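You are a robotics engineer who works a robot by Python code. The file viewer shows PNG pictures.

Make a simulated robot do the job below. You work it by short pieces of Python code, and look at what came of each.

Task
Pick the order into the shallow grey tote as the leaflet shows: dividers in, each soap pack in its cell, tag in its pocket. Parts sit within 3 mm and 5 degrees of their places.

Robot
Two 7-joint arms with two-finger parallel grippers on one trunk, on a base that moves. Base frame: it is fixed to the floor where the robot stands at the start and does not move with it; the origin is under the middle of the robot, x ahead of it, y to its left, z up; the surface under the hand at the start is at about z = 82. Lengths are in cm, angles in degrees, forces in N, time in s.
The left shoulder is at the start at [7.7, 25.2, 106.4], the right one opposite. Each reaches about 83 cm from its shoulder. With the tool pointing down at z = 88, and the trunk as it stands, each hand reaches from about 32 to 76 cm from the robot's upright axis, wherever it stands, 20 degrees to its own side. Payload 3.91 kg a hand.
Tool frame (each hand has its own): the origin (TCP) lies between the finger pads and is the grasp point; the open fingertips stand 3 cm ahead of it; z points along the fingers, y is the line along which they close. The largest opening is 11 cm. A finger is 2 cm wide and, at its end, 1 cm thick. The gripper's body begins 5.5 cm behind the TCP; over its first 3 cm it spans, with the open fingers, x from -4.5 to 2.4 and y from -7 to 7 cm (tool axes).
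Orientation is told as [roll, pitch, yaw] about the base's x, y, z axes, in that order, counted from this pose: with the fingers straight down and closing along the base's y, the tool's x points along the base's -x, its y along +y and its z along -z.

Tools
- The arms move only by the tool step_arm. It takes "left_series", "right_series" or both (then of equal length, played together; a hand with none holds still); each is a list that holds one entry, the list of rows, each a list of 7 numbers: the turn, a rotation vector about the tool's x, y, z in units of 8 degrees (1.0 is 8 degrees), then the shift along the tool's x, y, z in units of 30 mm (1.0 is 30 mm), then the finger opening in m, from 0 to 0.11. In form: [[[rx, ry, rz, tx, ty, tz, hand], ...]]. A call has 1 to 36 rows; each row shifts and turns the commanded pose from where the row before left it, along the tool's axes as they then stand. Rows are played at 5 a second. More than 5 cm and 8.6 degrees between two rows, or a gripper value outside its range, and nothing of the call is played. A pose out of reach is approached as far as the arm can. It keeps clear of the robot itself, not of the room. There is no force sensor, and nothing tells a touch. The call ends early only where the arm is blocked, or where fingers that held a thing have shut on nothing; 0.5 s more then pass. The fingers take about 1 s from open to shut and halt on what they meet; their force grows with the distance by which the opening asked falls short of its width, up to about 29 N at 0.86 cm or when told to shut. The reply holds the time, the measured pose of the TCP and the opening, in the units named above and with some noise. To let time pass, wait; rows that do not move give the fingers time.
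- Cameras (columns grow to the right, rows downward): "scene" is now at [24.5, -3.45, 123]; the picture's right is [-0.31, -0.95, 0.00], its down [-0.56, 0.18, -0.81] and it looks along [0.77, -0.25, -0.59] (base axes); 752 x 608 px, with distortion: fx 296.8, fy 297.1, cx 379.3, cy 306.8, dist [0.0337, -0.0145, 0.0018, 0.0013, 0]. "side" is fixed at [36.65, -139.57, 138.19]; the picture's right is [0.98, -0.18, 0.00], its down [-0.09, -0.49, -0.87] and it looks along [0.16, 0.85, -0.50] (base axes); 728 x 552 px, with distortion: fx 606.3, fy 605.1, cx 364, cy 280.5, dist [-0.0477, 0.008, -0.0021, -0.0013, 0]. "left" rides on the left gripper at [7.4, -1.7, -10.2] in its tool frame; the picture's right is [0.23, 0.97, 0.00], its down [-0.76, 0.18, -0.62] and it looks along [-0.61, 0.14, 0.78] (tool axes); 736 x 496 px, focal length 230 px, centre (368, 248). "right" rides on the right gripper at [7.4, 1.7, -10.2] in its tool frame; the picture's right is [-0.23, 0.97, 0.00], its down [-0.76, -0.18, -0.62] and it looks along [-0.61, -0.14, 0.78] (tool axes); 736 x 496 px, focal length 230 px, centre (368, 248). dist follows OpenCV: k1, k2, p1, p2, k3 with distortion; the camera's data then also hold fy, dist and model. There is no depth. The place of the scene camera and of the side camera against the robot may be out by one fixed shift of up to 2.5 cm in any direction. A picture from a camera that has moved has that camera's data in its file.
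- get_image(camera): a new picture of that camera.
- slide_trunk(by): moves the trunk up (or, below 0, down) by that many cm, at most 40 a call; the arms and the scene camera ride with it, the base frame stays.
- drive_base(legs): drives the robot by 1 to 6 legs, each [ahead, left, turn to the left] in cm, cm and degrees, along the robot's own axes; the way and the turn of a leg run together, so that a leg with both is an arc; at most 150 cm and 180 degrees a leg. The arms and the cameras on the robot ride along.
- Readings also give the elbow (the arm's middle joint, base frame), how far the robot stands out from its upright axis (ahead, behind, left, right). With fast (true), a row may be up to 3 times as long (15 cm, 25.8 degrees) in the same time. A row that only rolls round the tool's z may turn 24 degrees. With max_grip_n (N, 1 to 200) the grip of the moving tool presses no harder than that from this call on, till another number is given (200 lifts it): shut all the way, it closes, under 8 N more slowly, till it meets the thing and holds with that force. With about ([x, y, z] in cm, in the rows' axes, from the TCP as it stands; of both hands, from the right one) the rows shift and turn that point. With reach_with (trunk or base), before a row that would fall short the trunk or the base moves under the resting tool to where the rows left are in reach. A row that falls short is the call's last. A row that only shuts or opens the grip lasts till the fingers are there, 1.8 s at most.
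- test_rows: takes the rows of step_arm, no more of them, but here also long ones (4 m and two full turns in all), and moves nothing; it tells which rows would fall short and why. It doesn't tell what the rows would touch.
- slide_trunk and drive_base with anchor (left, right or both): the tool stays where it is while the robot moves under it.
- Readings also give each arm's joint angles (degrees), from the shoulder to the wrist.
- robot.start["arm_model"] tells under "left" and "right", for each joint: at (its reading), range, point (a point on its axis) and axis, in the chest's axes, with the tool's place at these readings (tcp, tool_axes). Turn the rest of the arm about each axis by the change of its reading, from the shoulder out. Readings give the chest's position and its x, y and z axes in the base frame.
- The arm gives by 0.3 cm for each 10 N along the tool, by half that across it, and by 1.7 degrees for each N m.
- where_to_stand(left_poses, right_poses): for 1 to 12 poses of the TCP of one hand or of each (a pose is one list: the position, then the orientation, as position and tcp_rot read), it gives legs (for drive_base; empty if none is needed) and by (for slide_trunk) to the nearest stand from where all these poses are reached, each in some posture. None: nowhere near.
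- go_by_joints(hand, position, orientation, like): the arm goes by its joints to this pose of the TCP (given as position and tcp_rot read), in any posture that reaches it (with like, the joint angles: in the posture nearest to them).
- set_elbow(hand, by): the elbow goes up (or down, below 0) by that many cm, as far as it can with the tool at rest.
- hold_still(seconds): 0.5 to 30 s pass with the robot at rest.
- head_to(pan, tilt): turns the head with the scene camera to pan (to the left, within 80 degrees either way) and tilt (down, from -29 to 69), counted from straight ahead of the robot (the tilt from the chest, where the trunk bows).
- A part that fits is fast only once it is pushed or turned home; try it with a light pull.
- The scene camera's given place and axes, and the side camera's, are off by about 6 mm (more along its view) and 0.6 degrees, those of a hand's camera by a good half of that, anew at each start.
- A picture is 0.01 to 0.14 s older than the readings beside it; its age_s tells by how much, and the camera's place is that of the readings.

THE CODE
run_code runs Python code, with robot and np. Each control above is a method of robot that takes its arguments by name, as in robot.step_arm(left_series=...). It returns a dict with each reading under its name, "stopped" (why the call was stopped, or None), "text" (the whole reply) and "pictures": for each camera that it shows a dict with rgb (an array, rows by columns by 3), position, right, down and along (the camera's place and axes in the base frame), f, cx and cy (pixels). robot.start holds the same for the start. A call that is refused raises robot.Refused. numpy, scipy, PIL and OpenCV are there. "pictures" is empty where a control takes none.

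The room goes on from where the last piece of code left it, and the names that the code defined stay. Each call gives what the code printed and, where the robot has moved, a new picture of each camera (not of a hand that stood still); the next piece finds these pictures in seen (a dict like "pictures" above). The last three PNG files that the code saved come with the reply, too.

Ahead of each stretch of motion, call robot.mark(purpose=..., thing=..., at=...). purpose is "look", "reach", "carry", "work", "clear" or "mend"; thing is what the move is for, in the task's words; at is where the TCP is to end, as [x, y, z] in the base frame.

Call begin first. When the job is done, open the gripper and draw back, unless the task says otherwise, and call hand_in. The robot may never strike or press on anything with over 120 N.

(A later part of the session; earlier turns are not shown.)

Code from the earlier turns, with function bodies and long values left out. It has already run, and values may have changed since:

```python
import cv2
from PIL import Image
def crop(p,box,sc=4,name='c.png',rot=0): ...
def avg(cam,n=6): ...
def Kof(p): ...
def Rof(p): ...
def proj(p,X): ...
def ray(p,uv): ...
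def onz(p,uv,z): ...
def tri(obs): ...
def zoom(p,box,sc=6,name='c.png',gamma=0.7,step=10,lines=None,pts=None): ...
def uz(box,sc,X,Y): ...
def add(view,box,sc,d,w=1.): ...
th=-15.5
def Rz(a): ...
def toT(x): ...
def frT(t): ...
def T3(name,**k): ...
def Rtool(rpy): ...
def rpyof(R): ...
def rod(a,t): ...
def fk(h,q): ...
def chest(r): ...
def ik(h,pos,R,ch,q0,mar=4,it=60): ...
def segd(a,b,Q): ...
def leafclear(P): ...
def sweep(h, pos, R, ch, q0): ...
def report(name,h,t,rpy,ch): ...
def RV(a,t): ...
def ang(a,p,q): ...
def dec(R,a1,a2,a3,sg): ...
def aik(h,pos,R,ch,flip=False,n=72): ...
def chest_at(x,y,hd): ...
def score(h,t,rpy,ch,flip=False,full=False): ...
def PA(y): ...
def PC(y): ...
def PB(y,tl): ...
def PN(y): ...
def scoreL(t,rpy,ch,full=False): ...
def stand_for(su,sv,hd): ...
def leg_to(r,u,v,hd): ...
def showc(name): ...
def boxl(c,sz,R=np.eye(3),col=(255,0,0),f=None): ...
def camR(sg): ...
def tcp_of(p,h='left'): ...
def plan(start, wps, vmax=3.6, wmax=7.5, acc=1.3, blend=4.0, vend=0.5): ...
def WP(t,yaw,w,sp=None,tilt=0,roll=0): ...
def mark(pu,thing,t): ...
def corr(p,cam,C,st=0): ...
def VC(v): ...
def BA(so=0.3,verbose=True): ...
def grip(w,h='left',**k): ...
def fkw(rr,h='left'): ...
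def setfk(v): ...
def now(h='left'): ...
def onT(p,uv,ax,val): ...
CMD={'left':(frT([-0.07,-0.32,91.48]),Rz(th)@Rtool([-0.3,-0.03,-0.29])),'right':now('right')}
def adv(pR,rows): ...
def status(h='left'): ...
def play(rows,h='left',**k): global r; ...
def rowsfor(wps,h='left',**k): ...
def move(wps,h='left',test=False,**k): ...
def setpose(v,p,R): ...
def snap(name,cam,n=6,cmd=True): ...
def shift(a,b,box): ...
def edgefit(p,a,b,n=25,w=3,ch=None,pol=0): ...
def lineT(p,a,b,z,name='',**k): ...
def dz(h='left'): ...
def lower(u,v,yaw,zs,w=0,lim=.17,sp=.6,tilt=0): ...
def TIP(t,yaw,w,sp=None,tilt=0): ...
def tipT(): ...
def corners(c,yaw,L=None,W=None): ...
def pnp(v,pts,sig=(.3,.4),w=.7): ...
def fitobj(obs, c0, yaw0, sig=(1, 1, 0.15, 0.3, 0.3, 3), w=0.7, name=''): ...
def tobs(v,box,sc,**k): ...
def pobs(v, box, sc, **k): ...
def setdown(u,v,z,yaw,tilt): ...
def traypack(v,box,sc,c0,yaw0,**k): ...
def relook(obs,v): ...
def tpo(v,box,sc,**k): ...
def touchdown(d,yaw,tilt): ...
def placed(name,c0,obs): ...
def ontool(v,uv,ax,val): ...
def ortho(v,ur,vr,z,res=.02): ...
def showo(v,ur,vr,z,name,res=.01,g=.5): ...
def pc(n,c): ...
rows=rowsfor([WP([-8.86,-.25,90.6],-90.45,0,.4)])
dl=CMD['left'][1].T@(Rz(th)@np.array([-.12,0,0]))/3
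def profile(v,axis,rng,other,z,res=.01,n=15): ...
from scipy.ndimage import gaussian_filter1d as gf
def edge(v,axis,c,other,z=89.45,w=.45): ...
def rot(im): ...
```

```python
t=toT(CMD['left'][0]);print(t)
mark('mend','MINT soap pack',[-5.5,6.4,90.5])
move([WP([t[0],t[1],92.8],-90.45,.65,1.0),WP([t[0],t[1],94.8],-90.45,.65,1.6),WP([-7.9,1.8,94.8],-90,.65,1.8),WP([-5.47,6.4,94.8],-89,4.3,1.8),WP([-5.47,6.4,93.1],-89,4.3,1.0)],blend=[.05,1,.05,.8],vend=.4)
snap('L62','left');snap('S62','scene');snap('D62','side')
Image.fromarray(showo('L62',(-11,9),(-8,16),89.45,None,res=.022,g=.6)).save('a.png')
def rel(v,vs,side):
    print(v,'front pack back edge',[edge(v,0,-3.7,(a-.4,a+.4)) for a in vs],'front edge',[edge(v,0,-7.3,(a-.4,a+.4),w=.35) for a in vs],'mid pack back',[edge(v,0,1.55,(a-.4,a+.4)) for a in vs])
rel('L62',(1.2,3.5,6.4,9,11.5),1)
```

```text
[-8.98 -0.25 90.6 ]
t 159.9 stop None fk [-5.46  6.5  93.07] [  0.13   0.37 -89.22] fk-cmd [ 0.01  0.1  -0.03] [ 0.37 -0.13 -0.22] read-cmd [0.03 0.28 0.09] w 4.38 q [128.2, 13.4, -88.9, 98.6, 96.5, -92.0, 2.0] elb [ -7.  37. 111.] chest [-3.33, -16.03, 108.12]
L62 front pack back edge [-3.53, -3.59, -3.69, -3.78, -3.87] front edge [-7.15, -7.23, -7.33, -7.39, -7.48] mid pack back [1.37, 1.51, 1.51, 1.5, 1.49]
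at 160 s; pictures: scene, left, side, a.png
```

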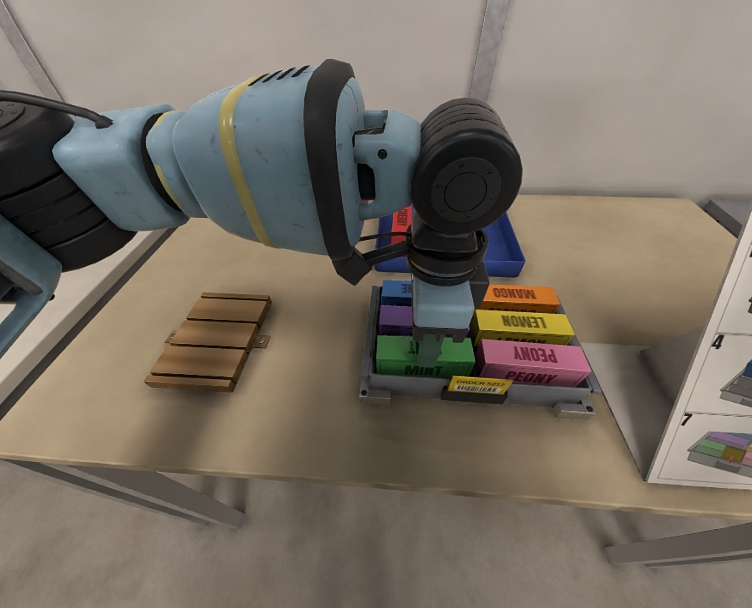

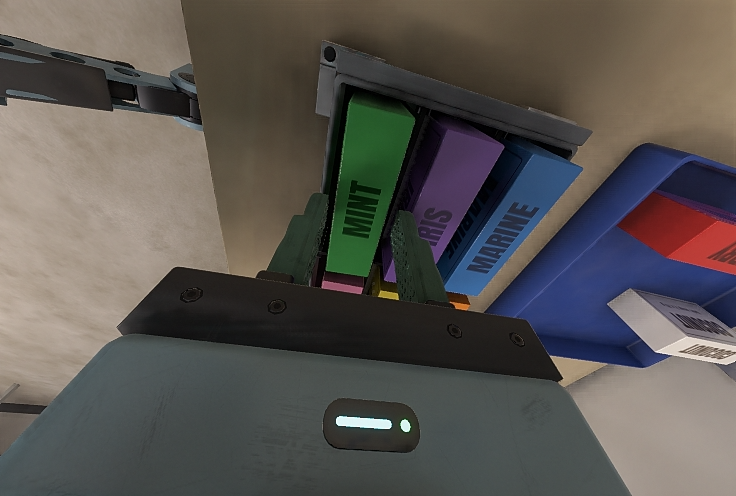

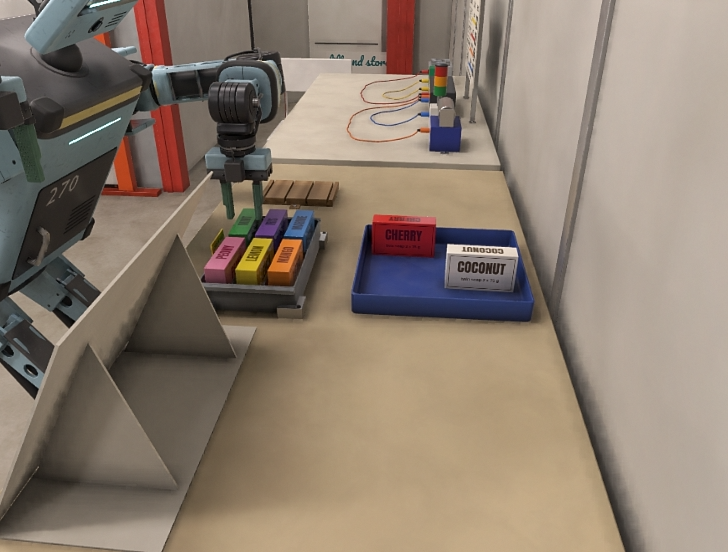

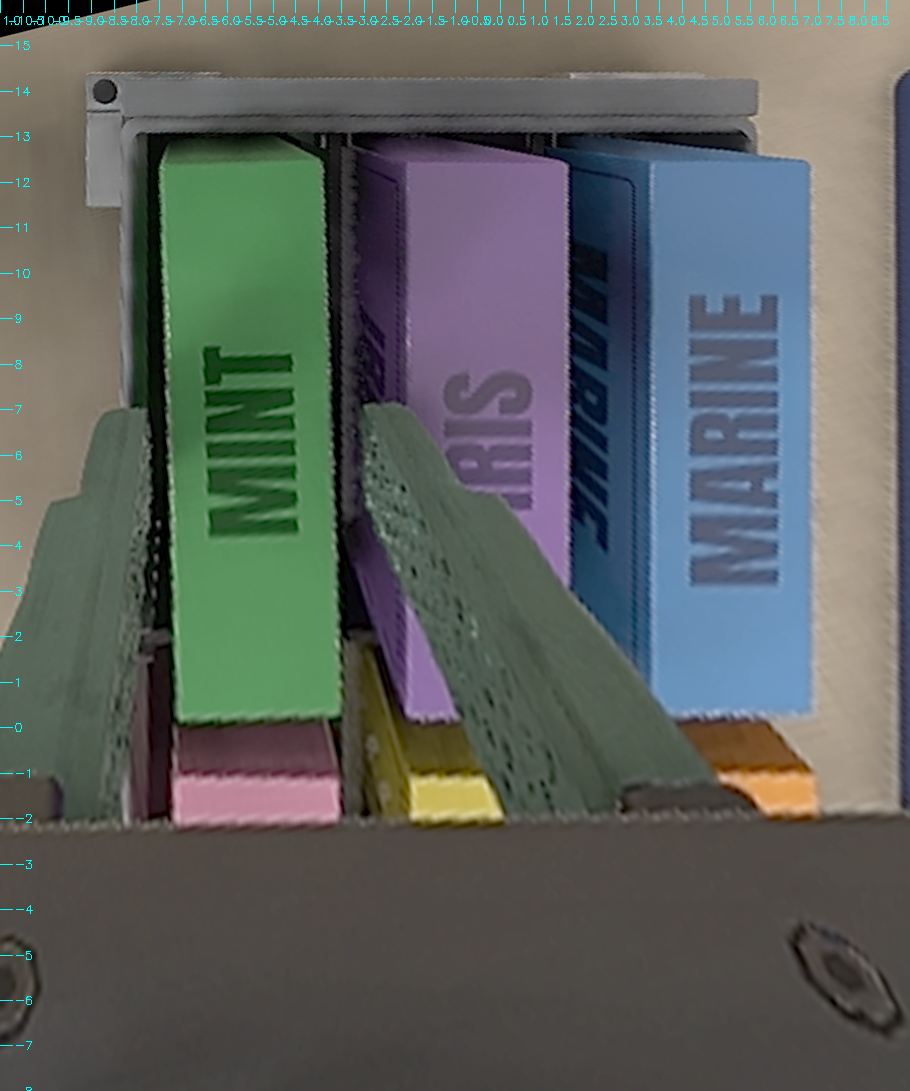

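```python
play(rowsfor([WP([-5.53,6.4,90.5],-88.4,4.3,1.2)])+[[0,0,0,0,0,0,0.0]])
snap('L63','left');rel('L63',(9,10,11.5),1)
move([WP([-5.53,6.4,90.85],-88.4,0,.3),WP([-5.74,6.42,90.85],-90.1,0,.4),WP([-5.74,6.42,90.5],-90.1,0,.2)],blend=.08,vend=.2)
snap('L64','left');snap('D64','side');rel('L64',(9,10,11.5),1)
Image.fromarray(np.hstack([showo(v,(-11,9),(-4,16),89.45,None,res=.027,g=.6) for v in ('L63','L64')])).save('a.png')
zoom(VC('D64'),(190,195,340,325),8,'c.png',gamma=.7)
```

```text
t 161.6 stop None fk [-5.57  6.47 90.54] [  0.2   -0.11 -88.36] fk-cmd [-0.04  0.07  0.04] [-0.1  -0.21  0.04] read-cmd [ 0.1   0.16 -0.04] w 3.52 q [125.7, 13.7, -90.3, 99.6, 93.7, -89.9, 3.4] elb [ -8.  38. 110.] chest [-3.32, -16.03, 108.12]
L63 front pack back edge [-3.79, -3.82, -3.86] front edge [-7.37, -7.39, -7.44] mid pack back [1.59, 1.59, 1.6]
t 162.9 stop None fk [-5.84  6.44 90.51] [  0.04  -0.16 -90.27] fk-cmd [-0.1   0.02  0.01] [-0.16 -0.04 -0.17] read-cmd [ 0.01 -0.06  0.05] w 3.51 q [125.5, 13.7, -90.1, 100.0, 93.7, -90.0, 1.9] elb [ -8.  38. 110.] chest [-3.32, -16.03, 108.12]
L64 front pack back edge [-3.93, -3.93, -3.92] front edge [-7.5, -7.49, -7.5] mid pack back [1.57, 1.57, 1.57]
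at 163 s; pictures: scene, left, side, a.png, c.png
```

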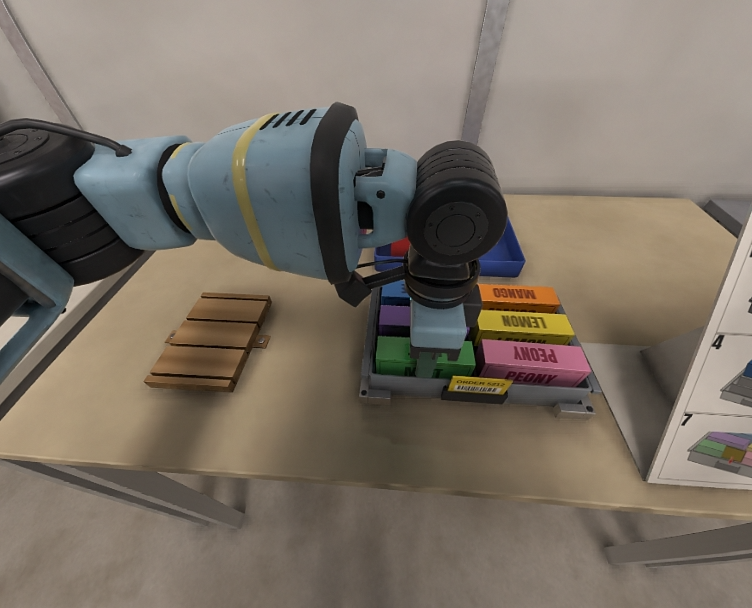

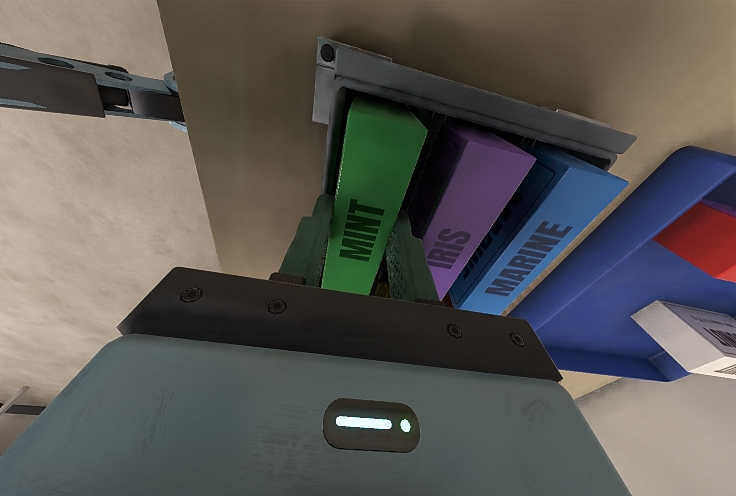

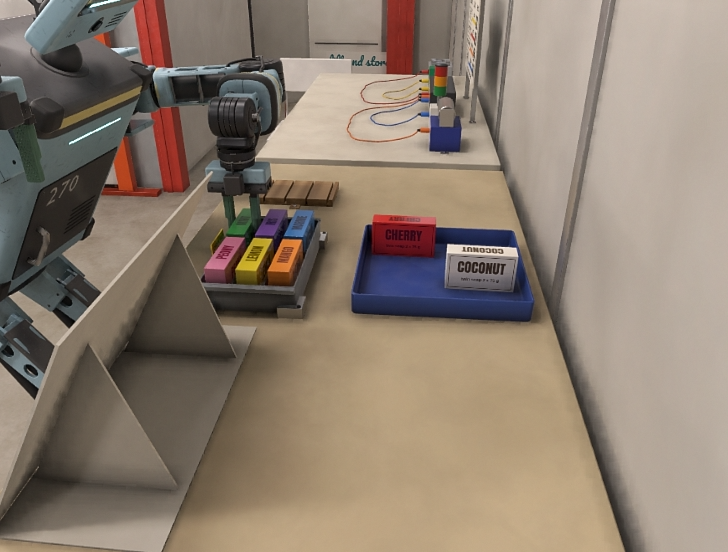

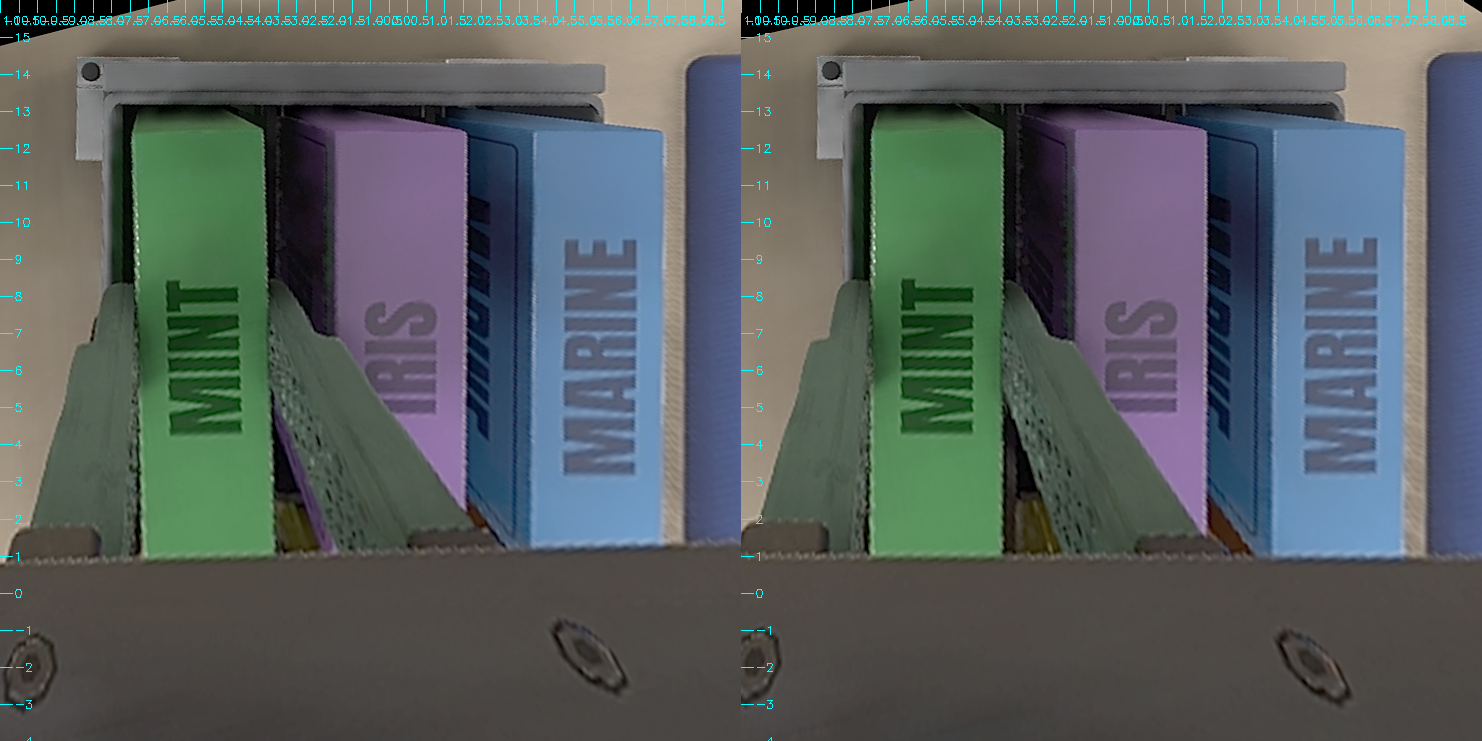

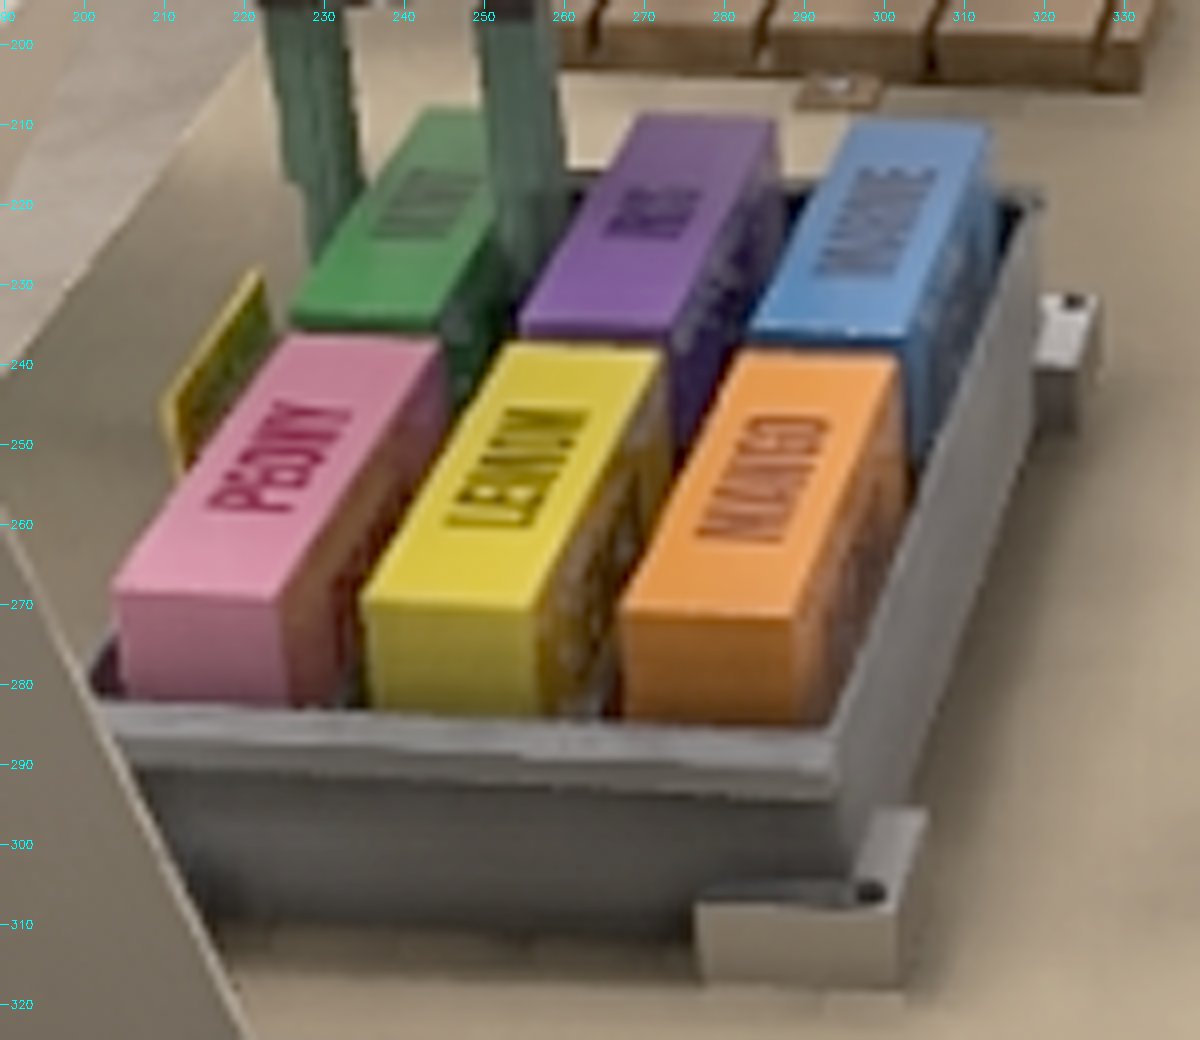

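```python
play([[0,0,0,0,0,0,.043]])
mark('mend','PEONY soap pack',[-5.55,-7.05,90.5])
move([WP([-5.74,6.42,92.7],-90.1,4.3,1.2),WP([-5.74,6.42,94.8],-90.1,4.3,2),WP([-5.53,-7.05,94.8],-91.3,4.3,2.8),WP([-5.53,-7.05,93.1],-91.3,4.3,1.0)],blend=[.05,1,.8],vend=.4)
snap('L65','left');snap('S65','scene');snap('D65','side')
Image.fromarray(showo('L65',(-11,9),(-16,8),89.45,None,res=.022,g=.6)).save('a.png')
rel('L65',(1.2,-1.7,-4,-7,-10,-12.2),1)
```

```text
t 163.4 stop None fk [-5.77  6.49 90.51] [  0.14  -0.16 -90.17] fk-cmd [-0.03  0.07  0.01] [-0.16 -0.14 -0.07] read-cmd [ 0.01 -0.06  0.05] w 4.35 q [125.5, 13.8, -90.1, 100.0, 93.6, -90.0, 1.9] elb [ -8.  37. 109.] chest [-3.33, -16.03, 108.12]
t 166.1 stop None fk [-5.59 -7.   93.11] [  0.03   0.01 -91.22] fk-cmd [-0.06  0.05  0.01] [ 0.01 -0.03  0.08] read-cmd [-0.02  0.06  0.02] w 4.35 q [129.3, -10.5, -88.4, 70.7, 96.5, -92.6, -3.9] elb [-10.  24. 110.] chest [-3.17, -16.07, 107.37]
L65 front pack back edge [-3.84, -3.43, -3.48, -3.57, -3.65, -3.76] front edge [-7.43, -7.03, -7.09, -7.18, -7.27, -7.31] mid pack back [1.64, 1.69, 1.67, 1.64, 1.61, 1.95]
at 166 s; pictures: scene, left, side, a.png
```

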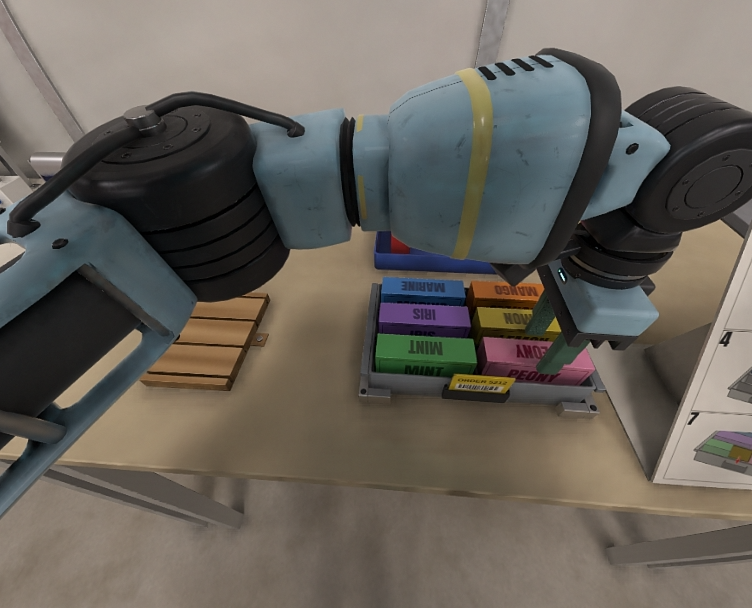

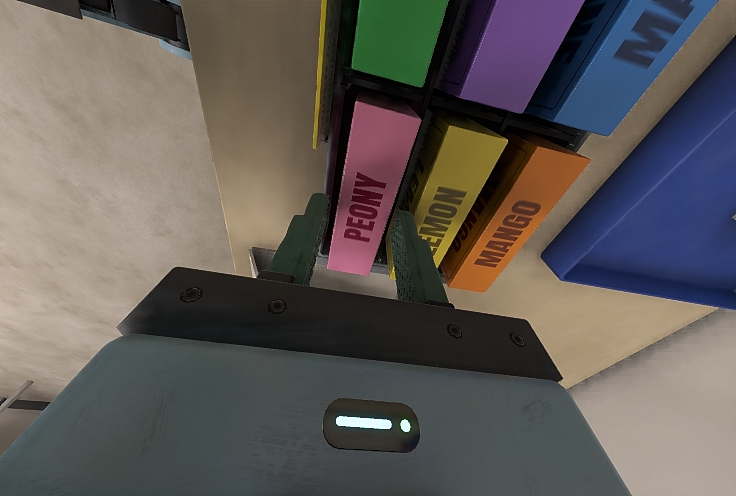

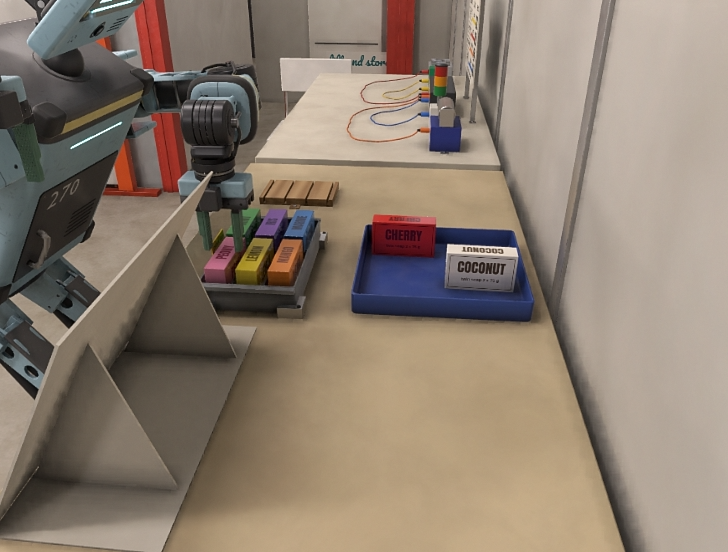

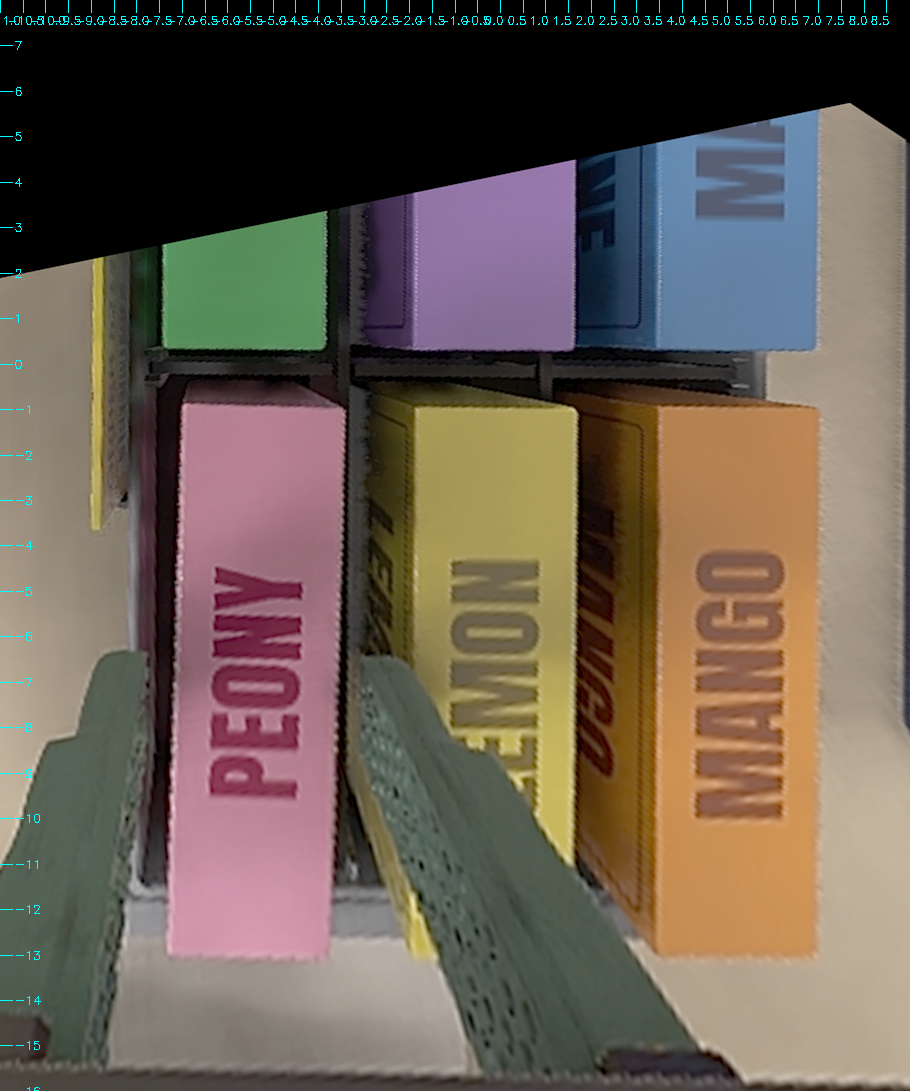

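```python
play(rowsfor([WP([-5.43,-7.0,92.6],-91.55,4.3,.8),WP([-5.42,-7.0,90.5],-91.55,4.3,1.2)],blend=.2)+[[0,0,0,0,0,0,0.0]])
snap('L66','left');rel('L66',(-1.7,-3,-4),1)
move([WP([-5.42,-7.0,90.85],-91.55,0,.3),WP([-5.59,-7.04,90.85],-90.45,0,.4),WP([-5.59,-7.04,90.5],-90.45,0,.2)],blend=.08,vend=.2)
snap('L67','left');snap('D67','side');rel('L67',(-1.7,-3,-4),1)
Image.fromarray(np.hstack([showo(v,(-11,9),(-14,6),89.45,None,res=.027,g=.6) for v in ('L66','L67')])).save('a.png')
Image.fromarray(np.hstack([showo(v,(-10,-7),(-5,3),z,None,res=.008,g=.5) for v,z in (('L65',89.35),('L65',87.03),('L67',89.35),('L67',87.03))])).save('b.png')
zoom(VC('D67'),(190,195,340,325),8,'c.png',gamma=.7)
```

```text
t 167.9 stop None fk [-5.45 -6.84 90.42] [ -0.06   0.05 -91.6 ] fk-cmd [-0.03  0.16 -0.08] [ 0.05  0.05 -0.05] read-cmd [-0.04  0.07 -0.08] w 3.52 q [126.6, -10.1, -89.9, 71.5, 94.4, -90.8, -4.1] elb [ -9.  24. 109.] chest [-3.16, -16.08, 107.37]
L66 front pack back edge [-3.47, -3.5, -3.53] front edge [-7.06, -7.09, -7.11] mid pack back [1.74, 1.74, 1.73]
t 169.3 stop None fk [-5.57 -6.88 90.45] [ -0.11  -0.01 -90.62] fk-cmd [ 0.02  0.16 -0.05] [-0.01  0.11 -0.17] read-cmd [-0.07  0.19  0.05] w 3.53 q [126.5, -10.1, -89.7, 71.7, 94.3, -90.9, -2.9] elb [ -9.  24. 109.] chest [-3.16, -16.08, 107.37]
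L67 front pack back edge [-3.73, -3.74, -3.75] front edge [-7.33, -7.33, -7.34] mid pack back [1.72, 1.71, 1.71]
at 169 s; pictures: scene, left, side, a.png, b.png, c.png
```

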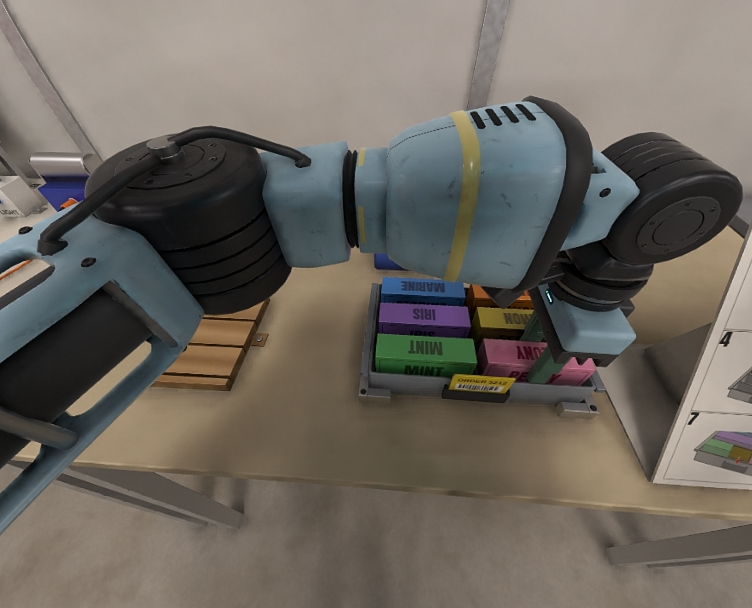

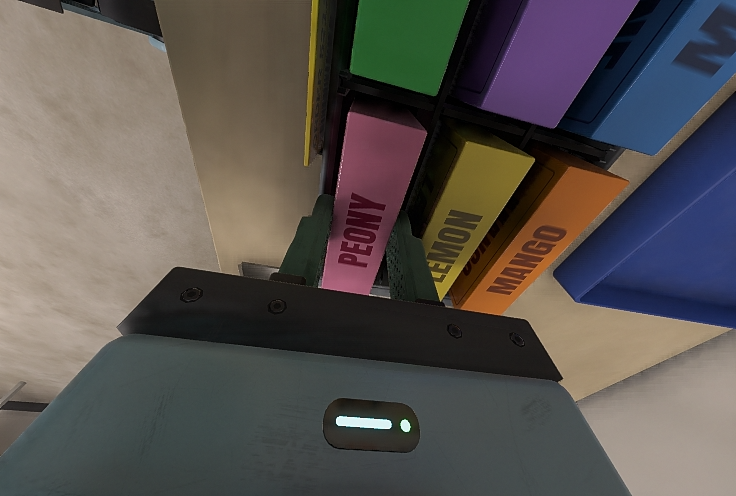

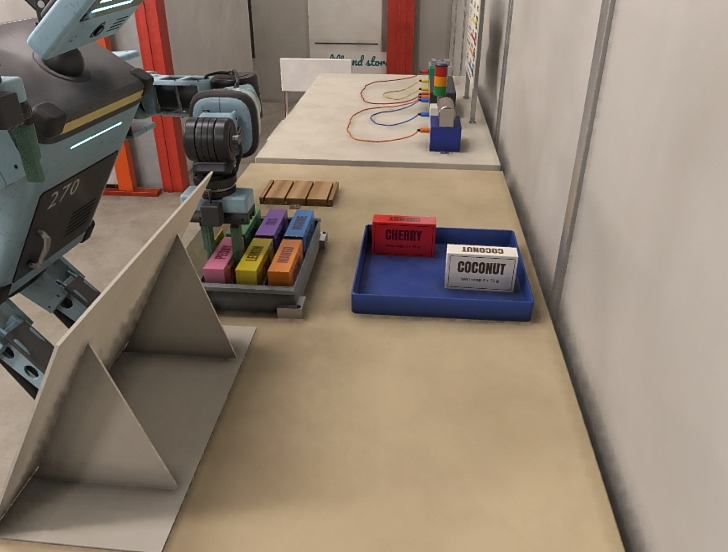

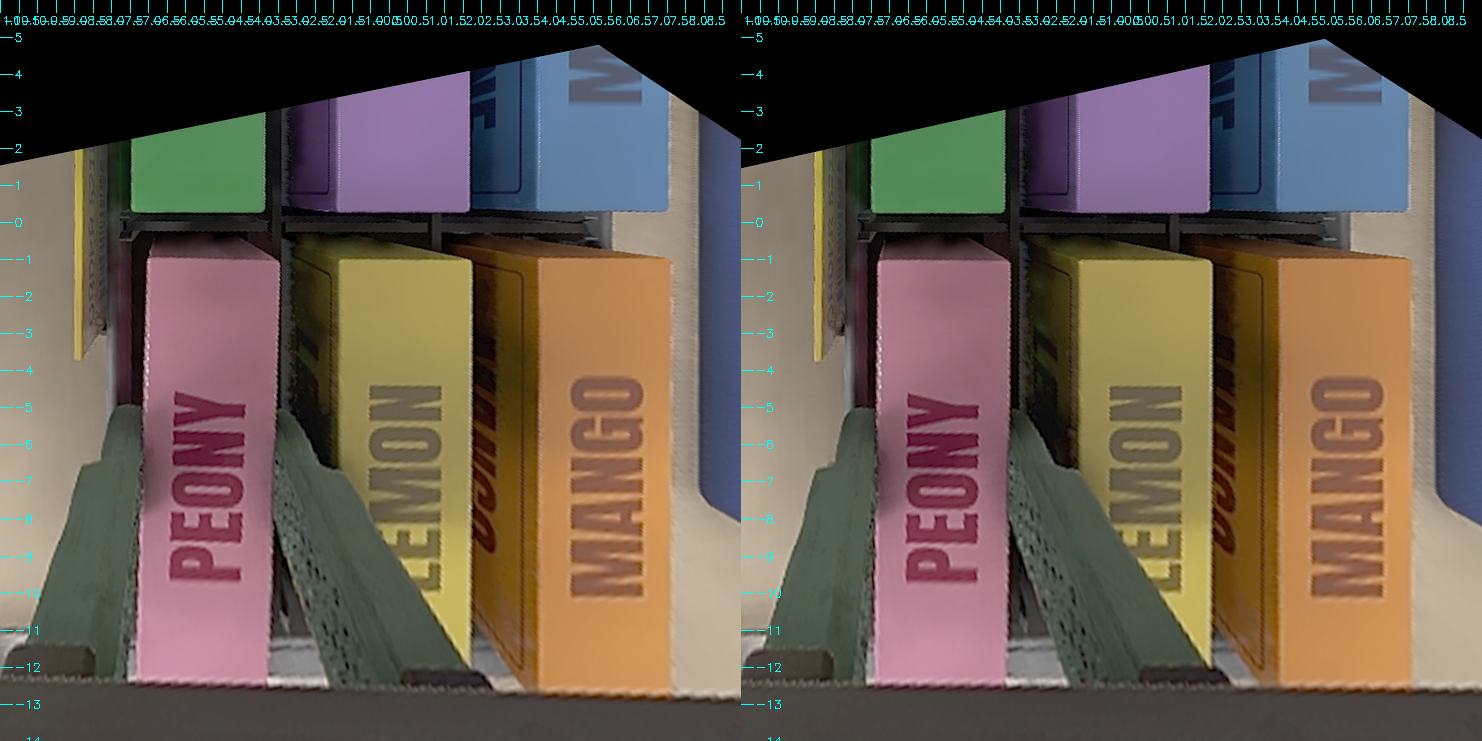

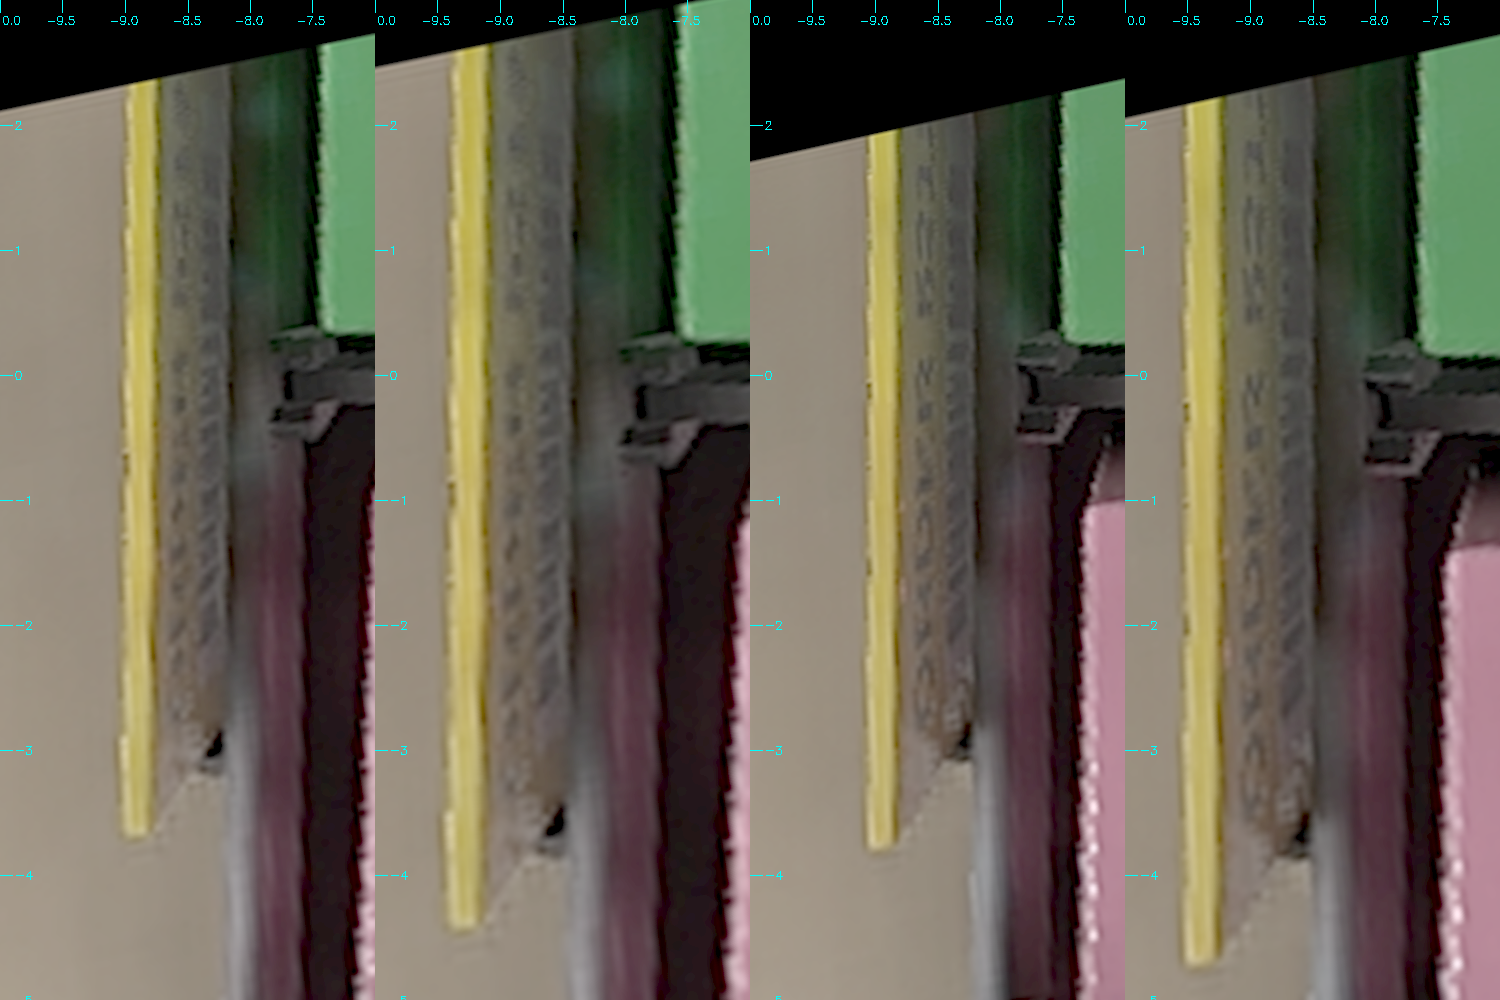

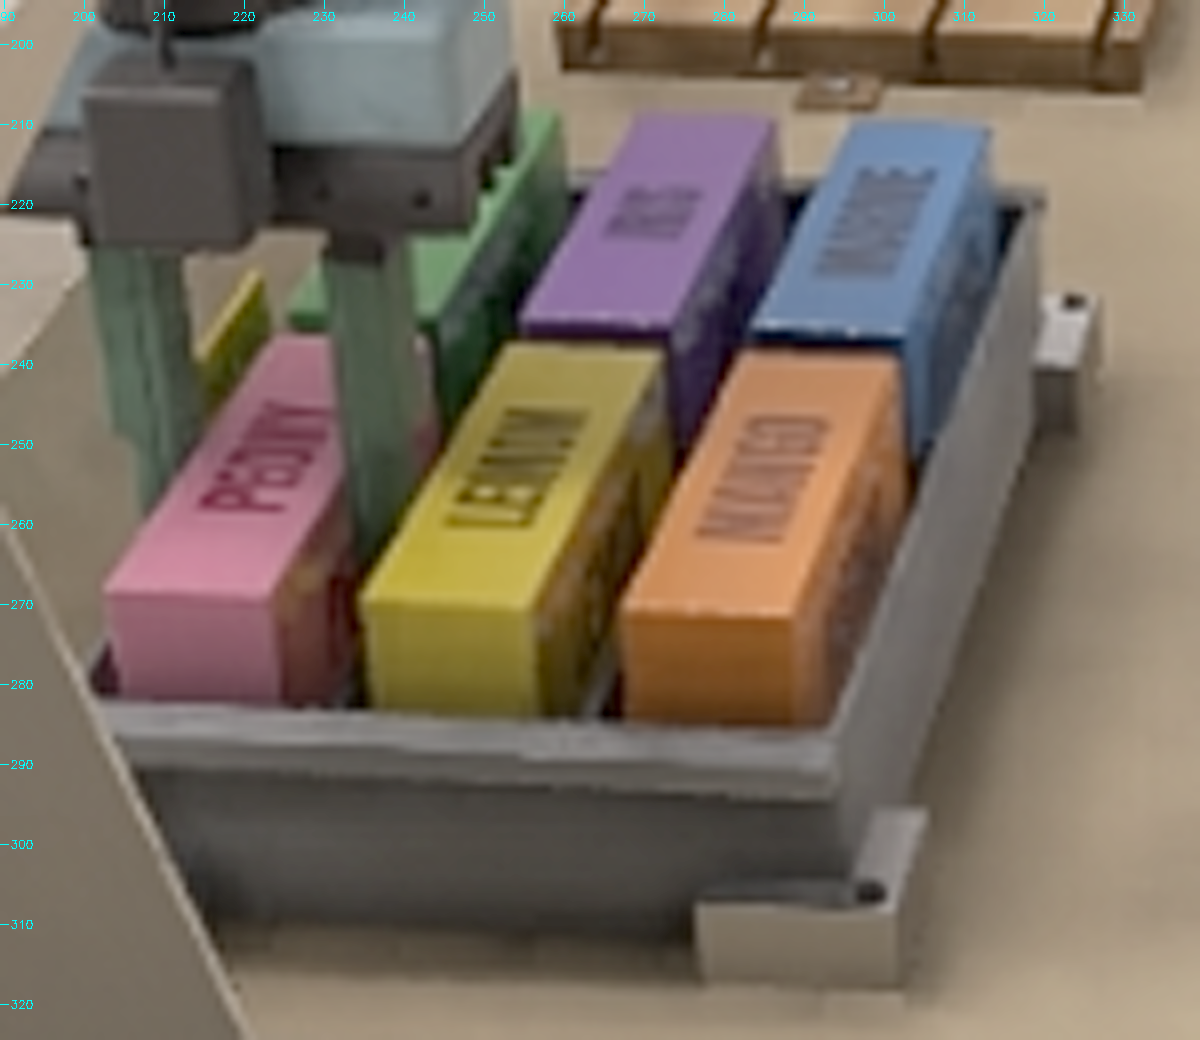

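```python
mark('clear','PEONY soap pack',[-7,22,105])
play([[0,0,0,0,0,0,.043]])
move([WP([-5.59,-7.04,92.7],-90.45,4.3,1.2),WP([-5.59,-7.04,96],-90.45,4.3),WP([-5.59,-7.04,100],-90.45,4.3),WP([-7,22,105],-80,9)],blend=[.05,.05,3],vend=.4)
snap('L68','left');snap('S68','scene');snap('D68','side');snap('R68','right',cmd=False)
Image.fromarray(rot(showo('S68',(-13,10),(-16,16),89.45,None,res=.022,g=.6))).save('a.png')
zoom(VC('R68'),(490,90,736,270),6,'b.png',gamma=.7)
zoom(VC('D68'),(190,195,340,325),8,'c.png',gamma=.7)
for n,b in [('tote',(215,283,305,312)),('lemon',(236,255,266,287)),('mango',(268,245,304,287)),('peony',(203,260,234,285)),('peony2',(222,238,243,260)),('marine',(288,208,316,236)),('iris',(262,208,286,236)),('mint',(236,207,262,232))]: print(n,shift('D54','D68',b))
```

```text
t 169.8 stop None fk [-5.6  -6.88 90.58] [ -0.14  -0.02 -90.63] fk-cmd [-0.01  0.16  0.08] [-0.02  0.14 -0.18] read-cmd [-0.02  0.06  0.01] w 4.35 q [126.6, -10.1, -89.6, 71.7, 94.4, -91.0, -2.9] elb [ -9.  24. 109.] chest [-3.17, -16.08, 107.37]
t 173.0 stop None fk [ -6.88  22.19 105.1 ] [ -0.29  -0.21 -79.95] fk-cmd [0.12 0.19 0.1 ] [-0.25  0.25  0.05] read-cmd [0.02 0.09 0.09] w 8.85 q [140.1, 38.4, -79.3, 112.6, 112.3, -103.9, 4.3] elb [-13.  51. 116.] chest [-3.0, -16.05, 107.43]
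tote [0.09 0.05 1.  ]
lemon [ 0.06 -0.03  1.  ]
mango [ 0.09 -0.09  1.  ]
peony [-0.33 -0.03  1.  ]
peony2 [-0.37  0.17  0.96]
marine [-0.03  0.09  0.98]
iris [ 0.07 -0.01  0.97]
mint [-0.44  0.52  0.99]
at 173 s; pictures: scene, left, side, a.png, b.png, c.png
```

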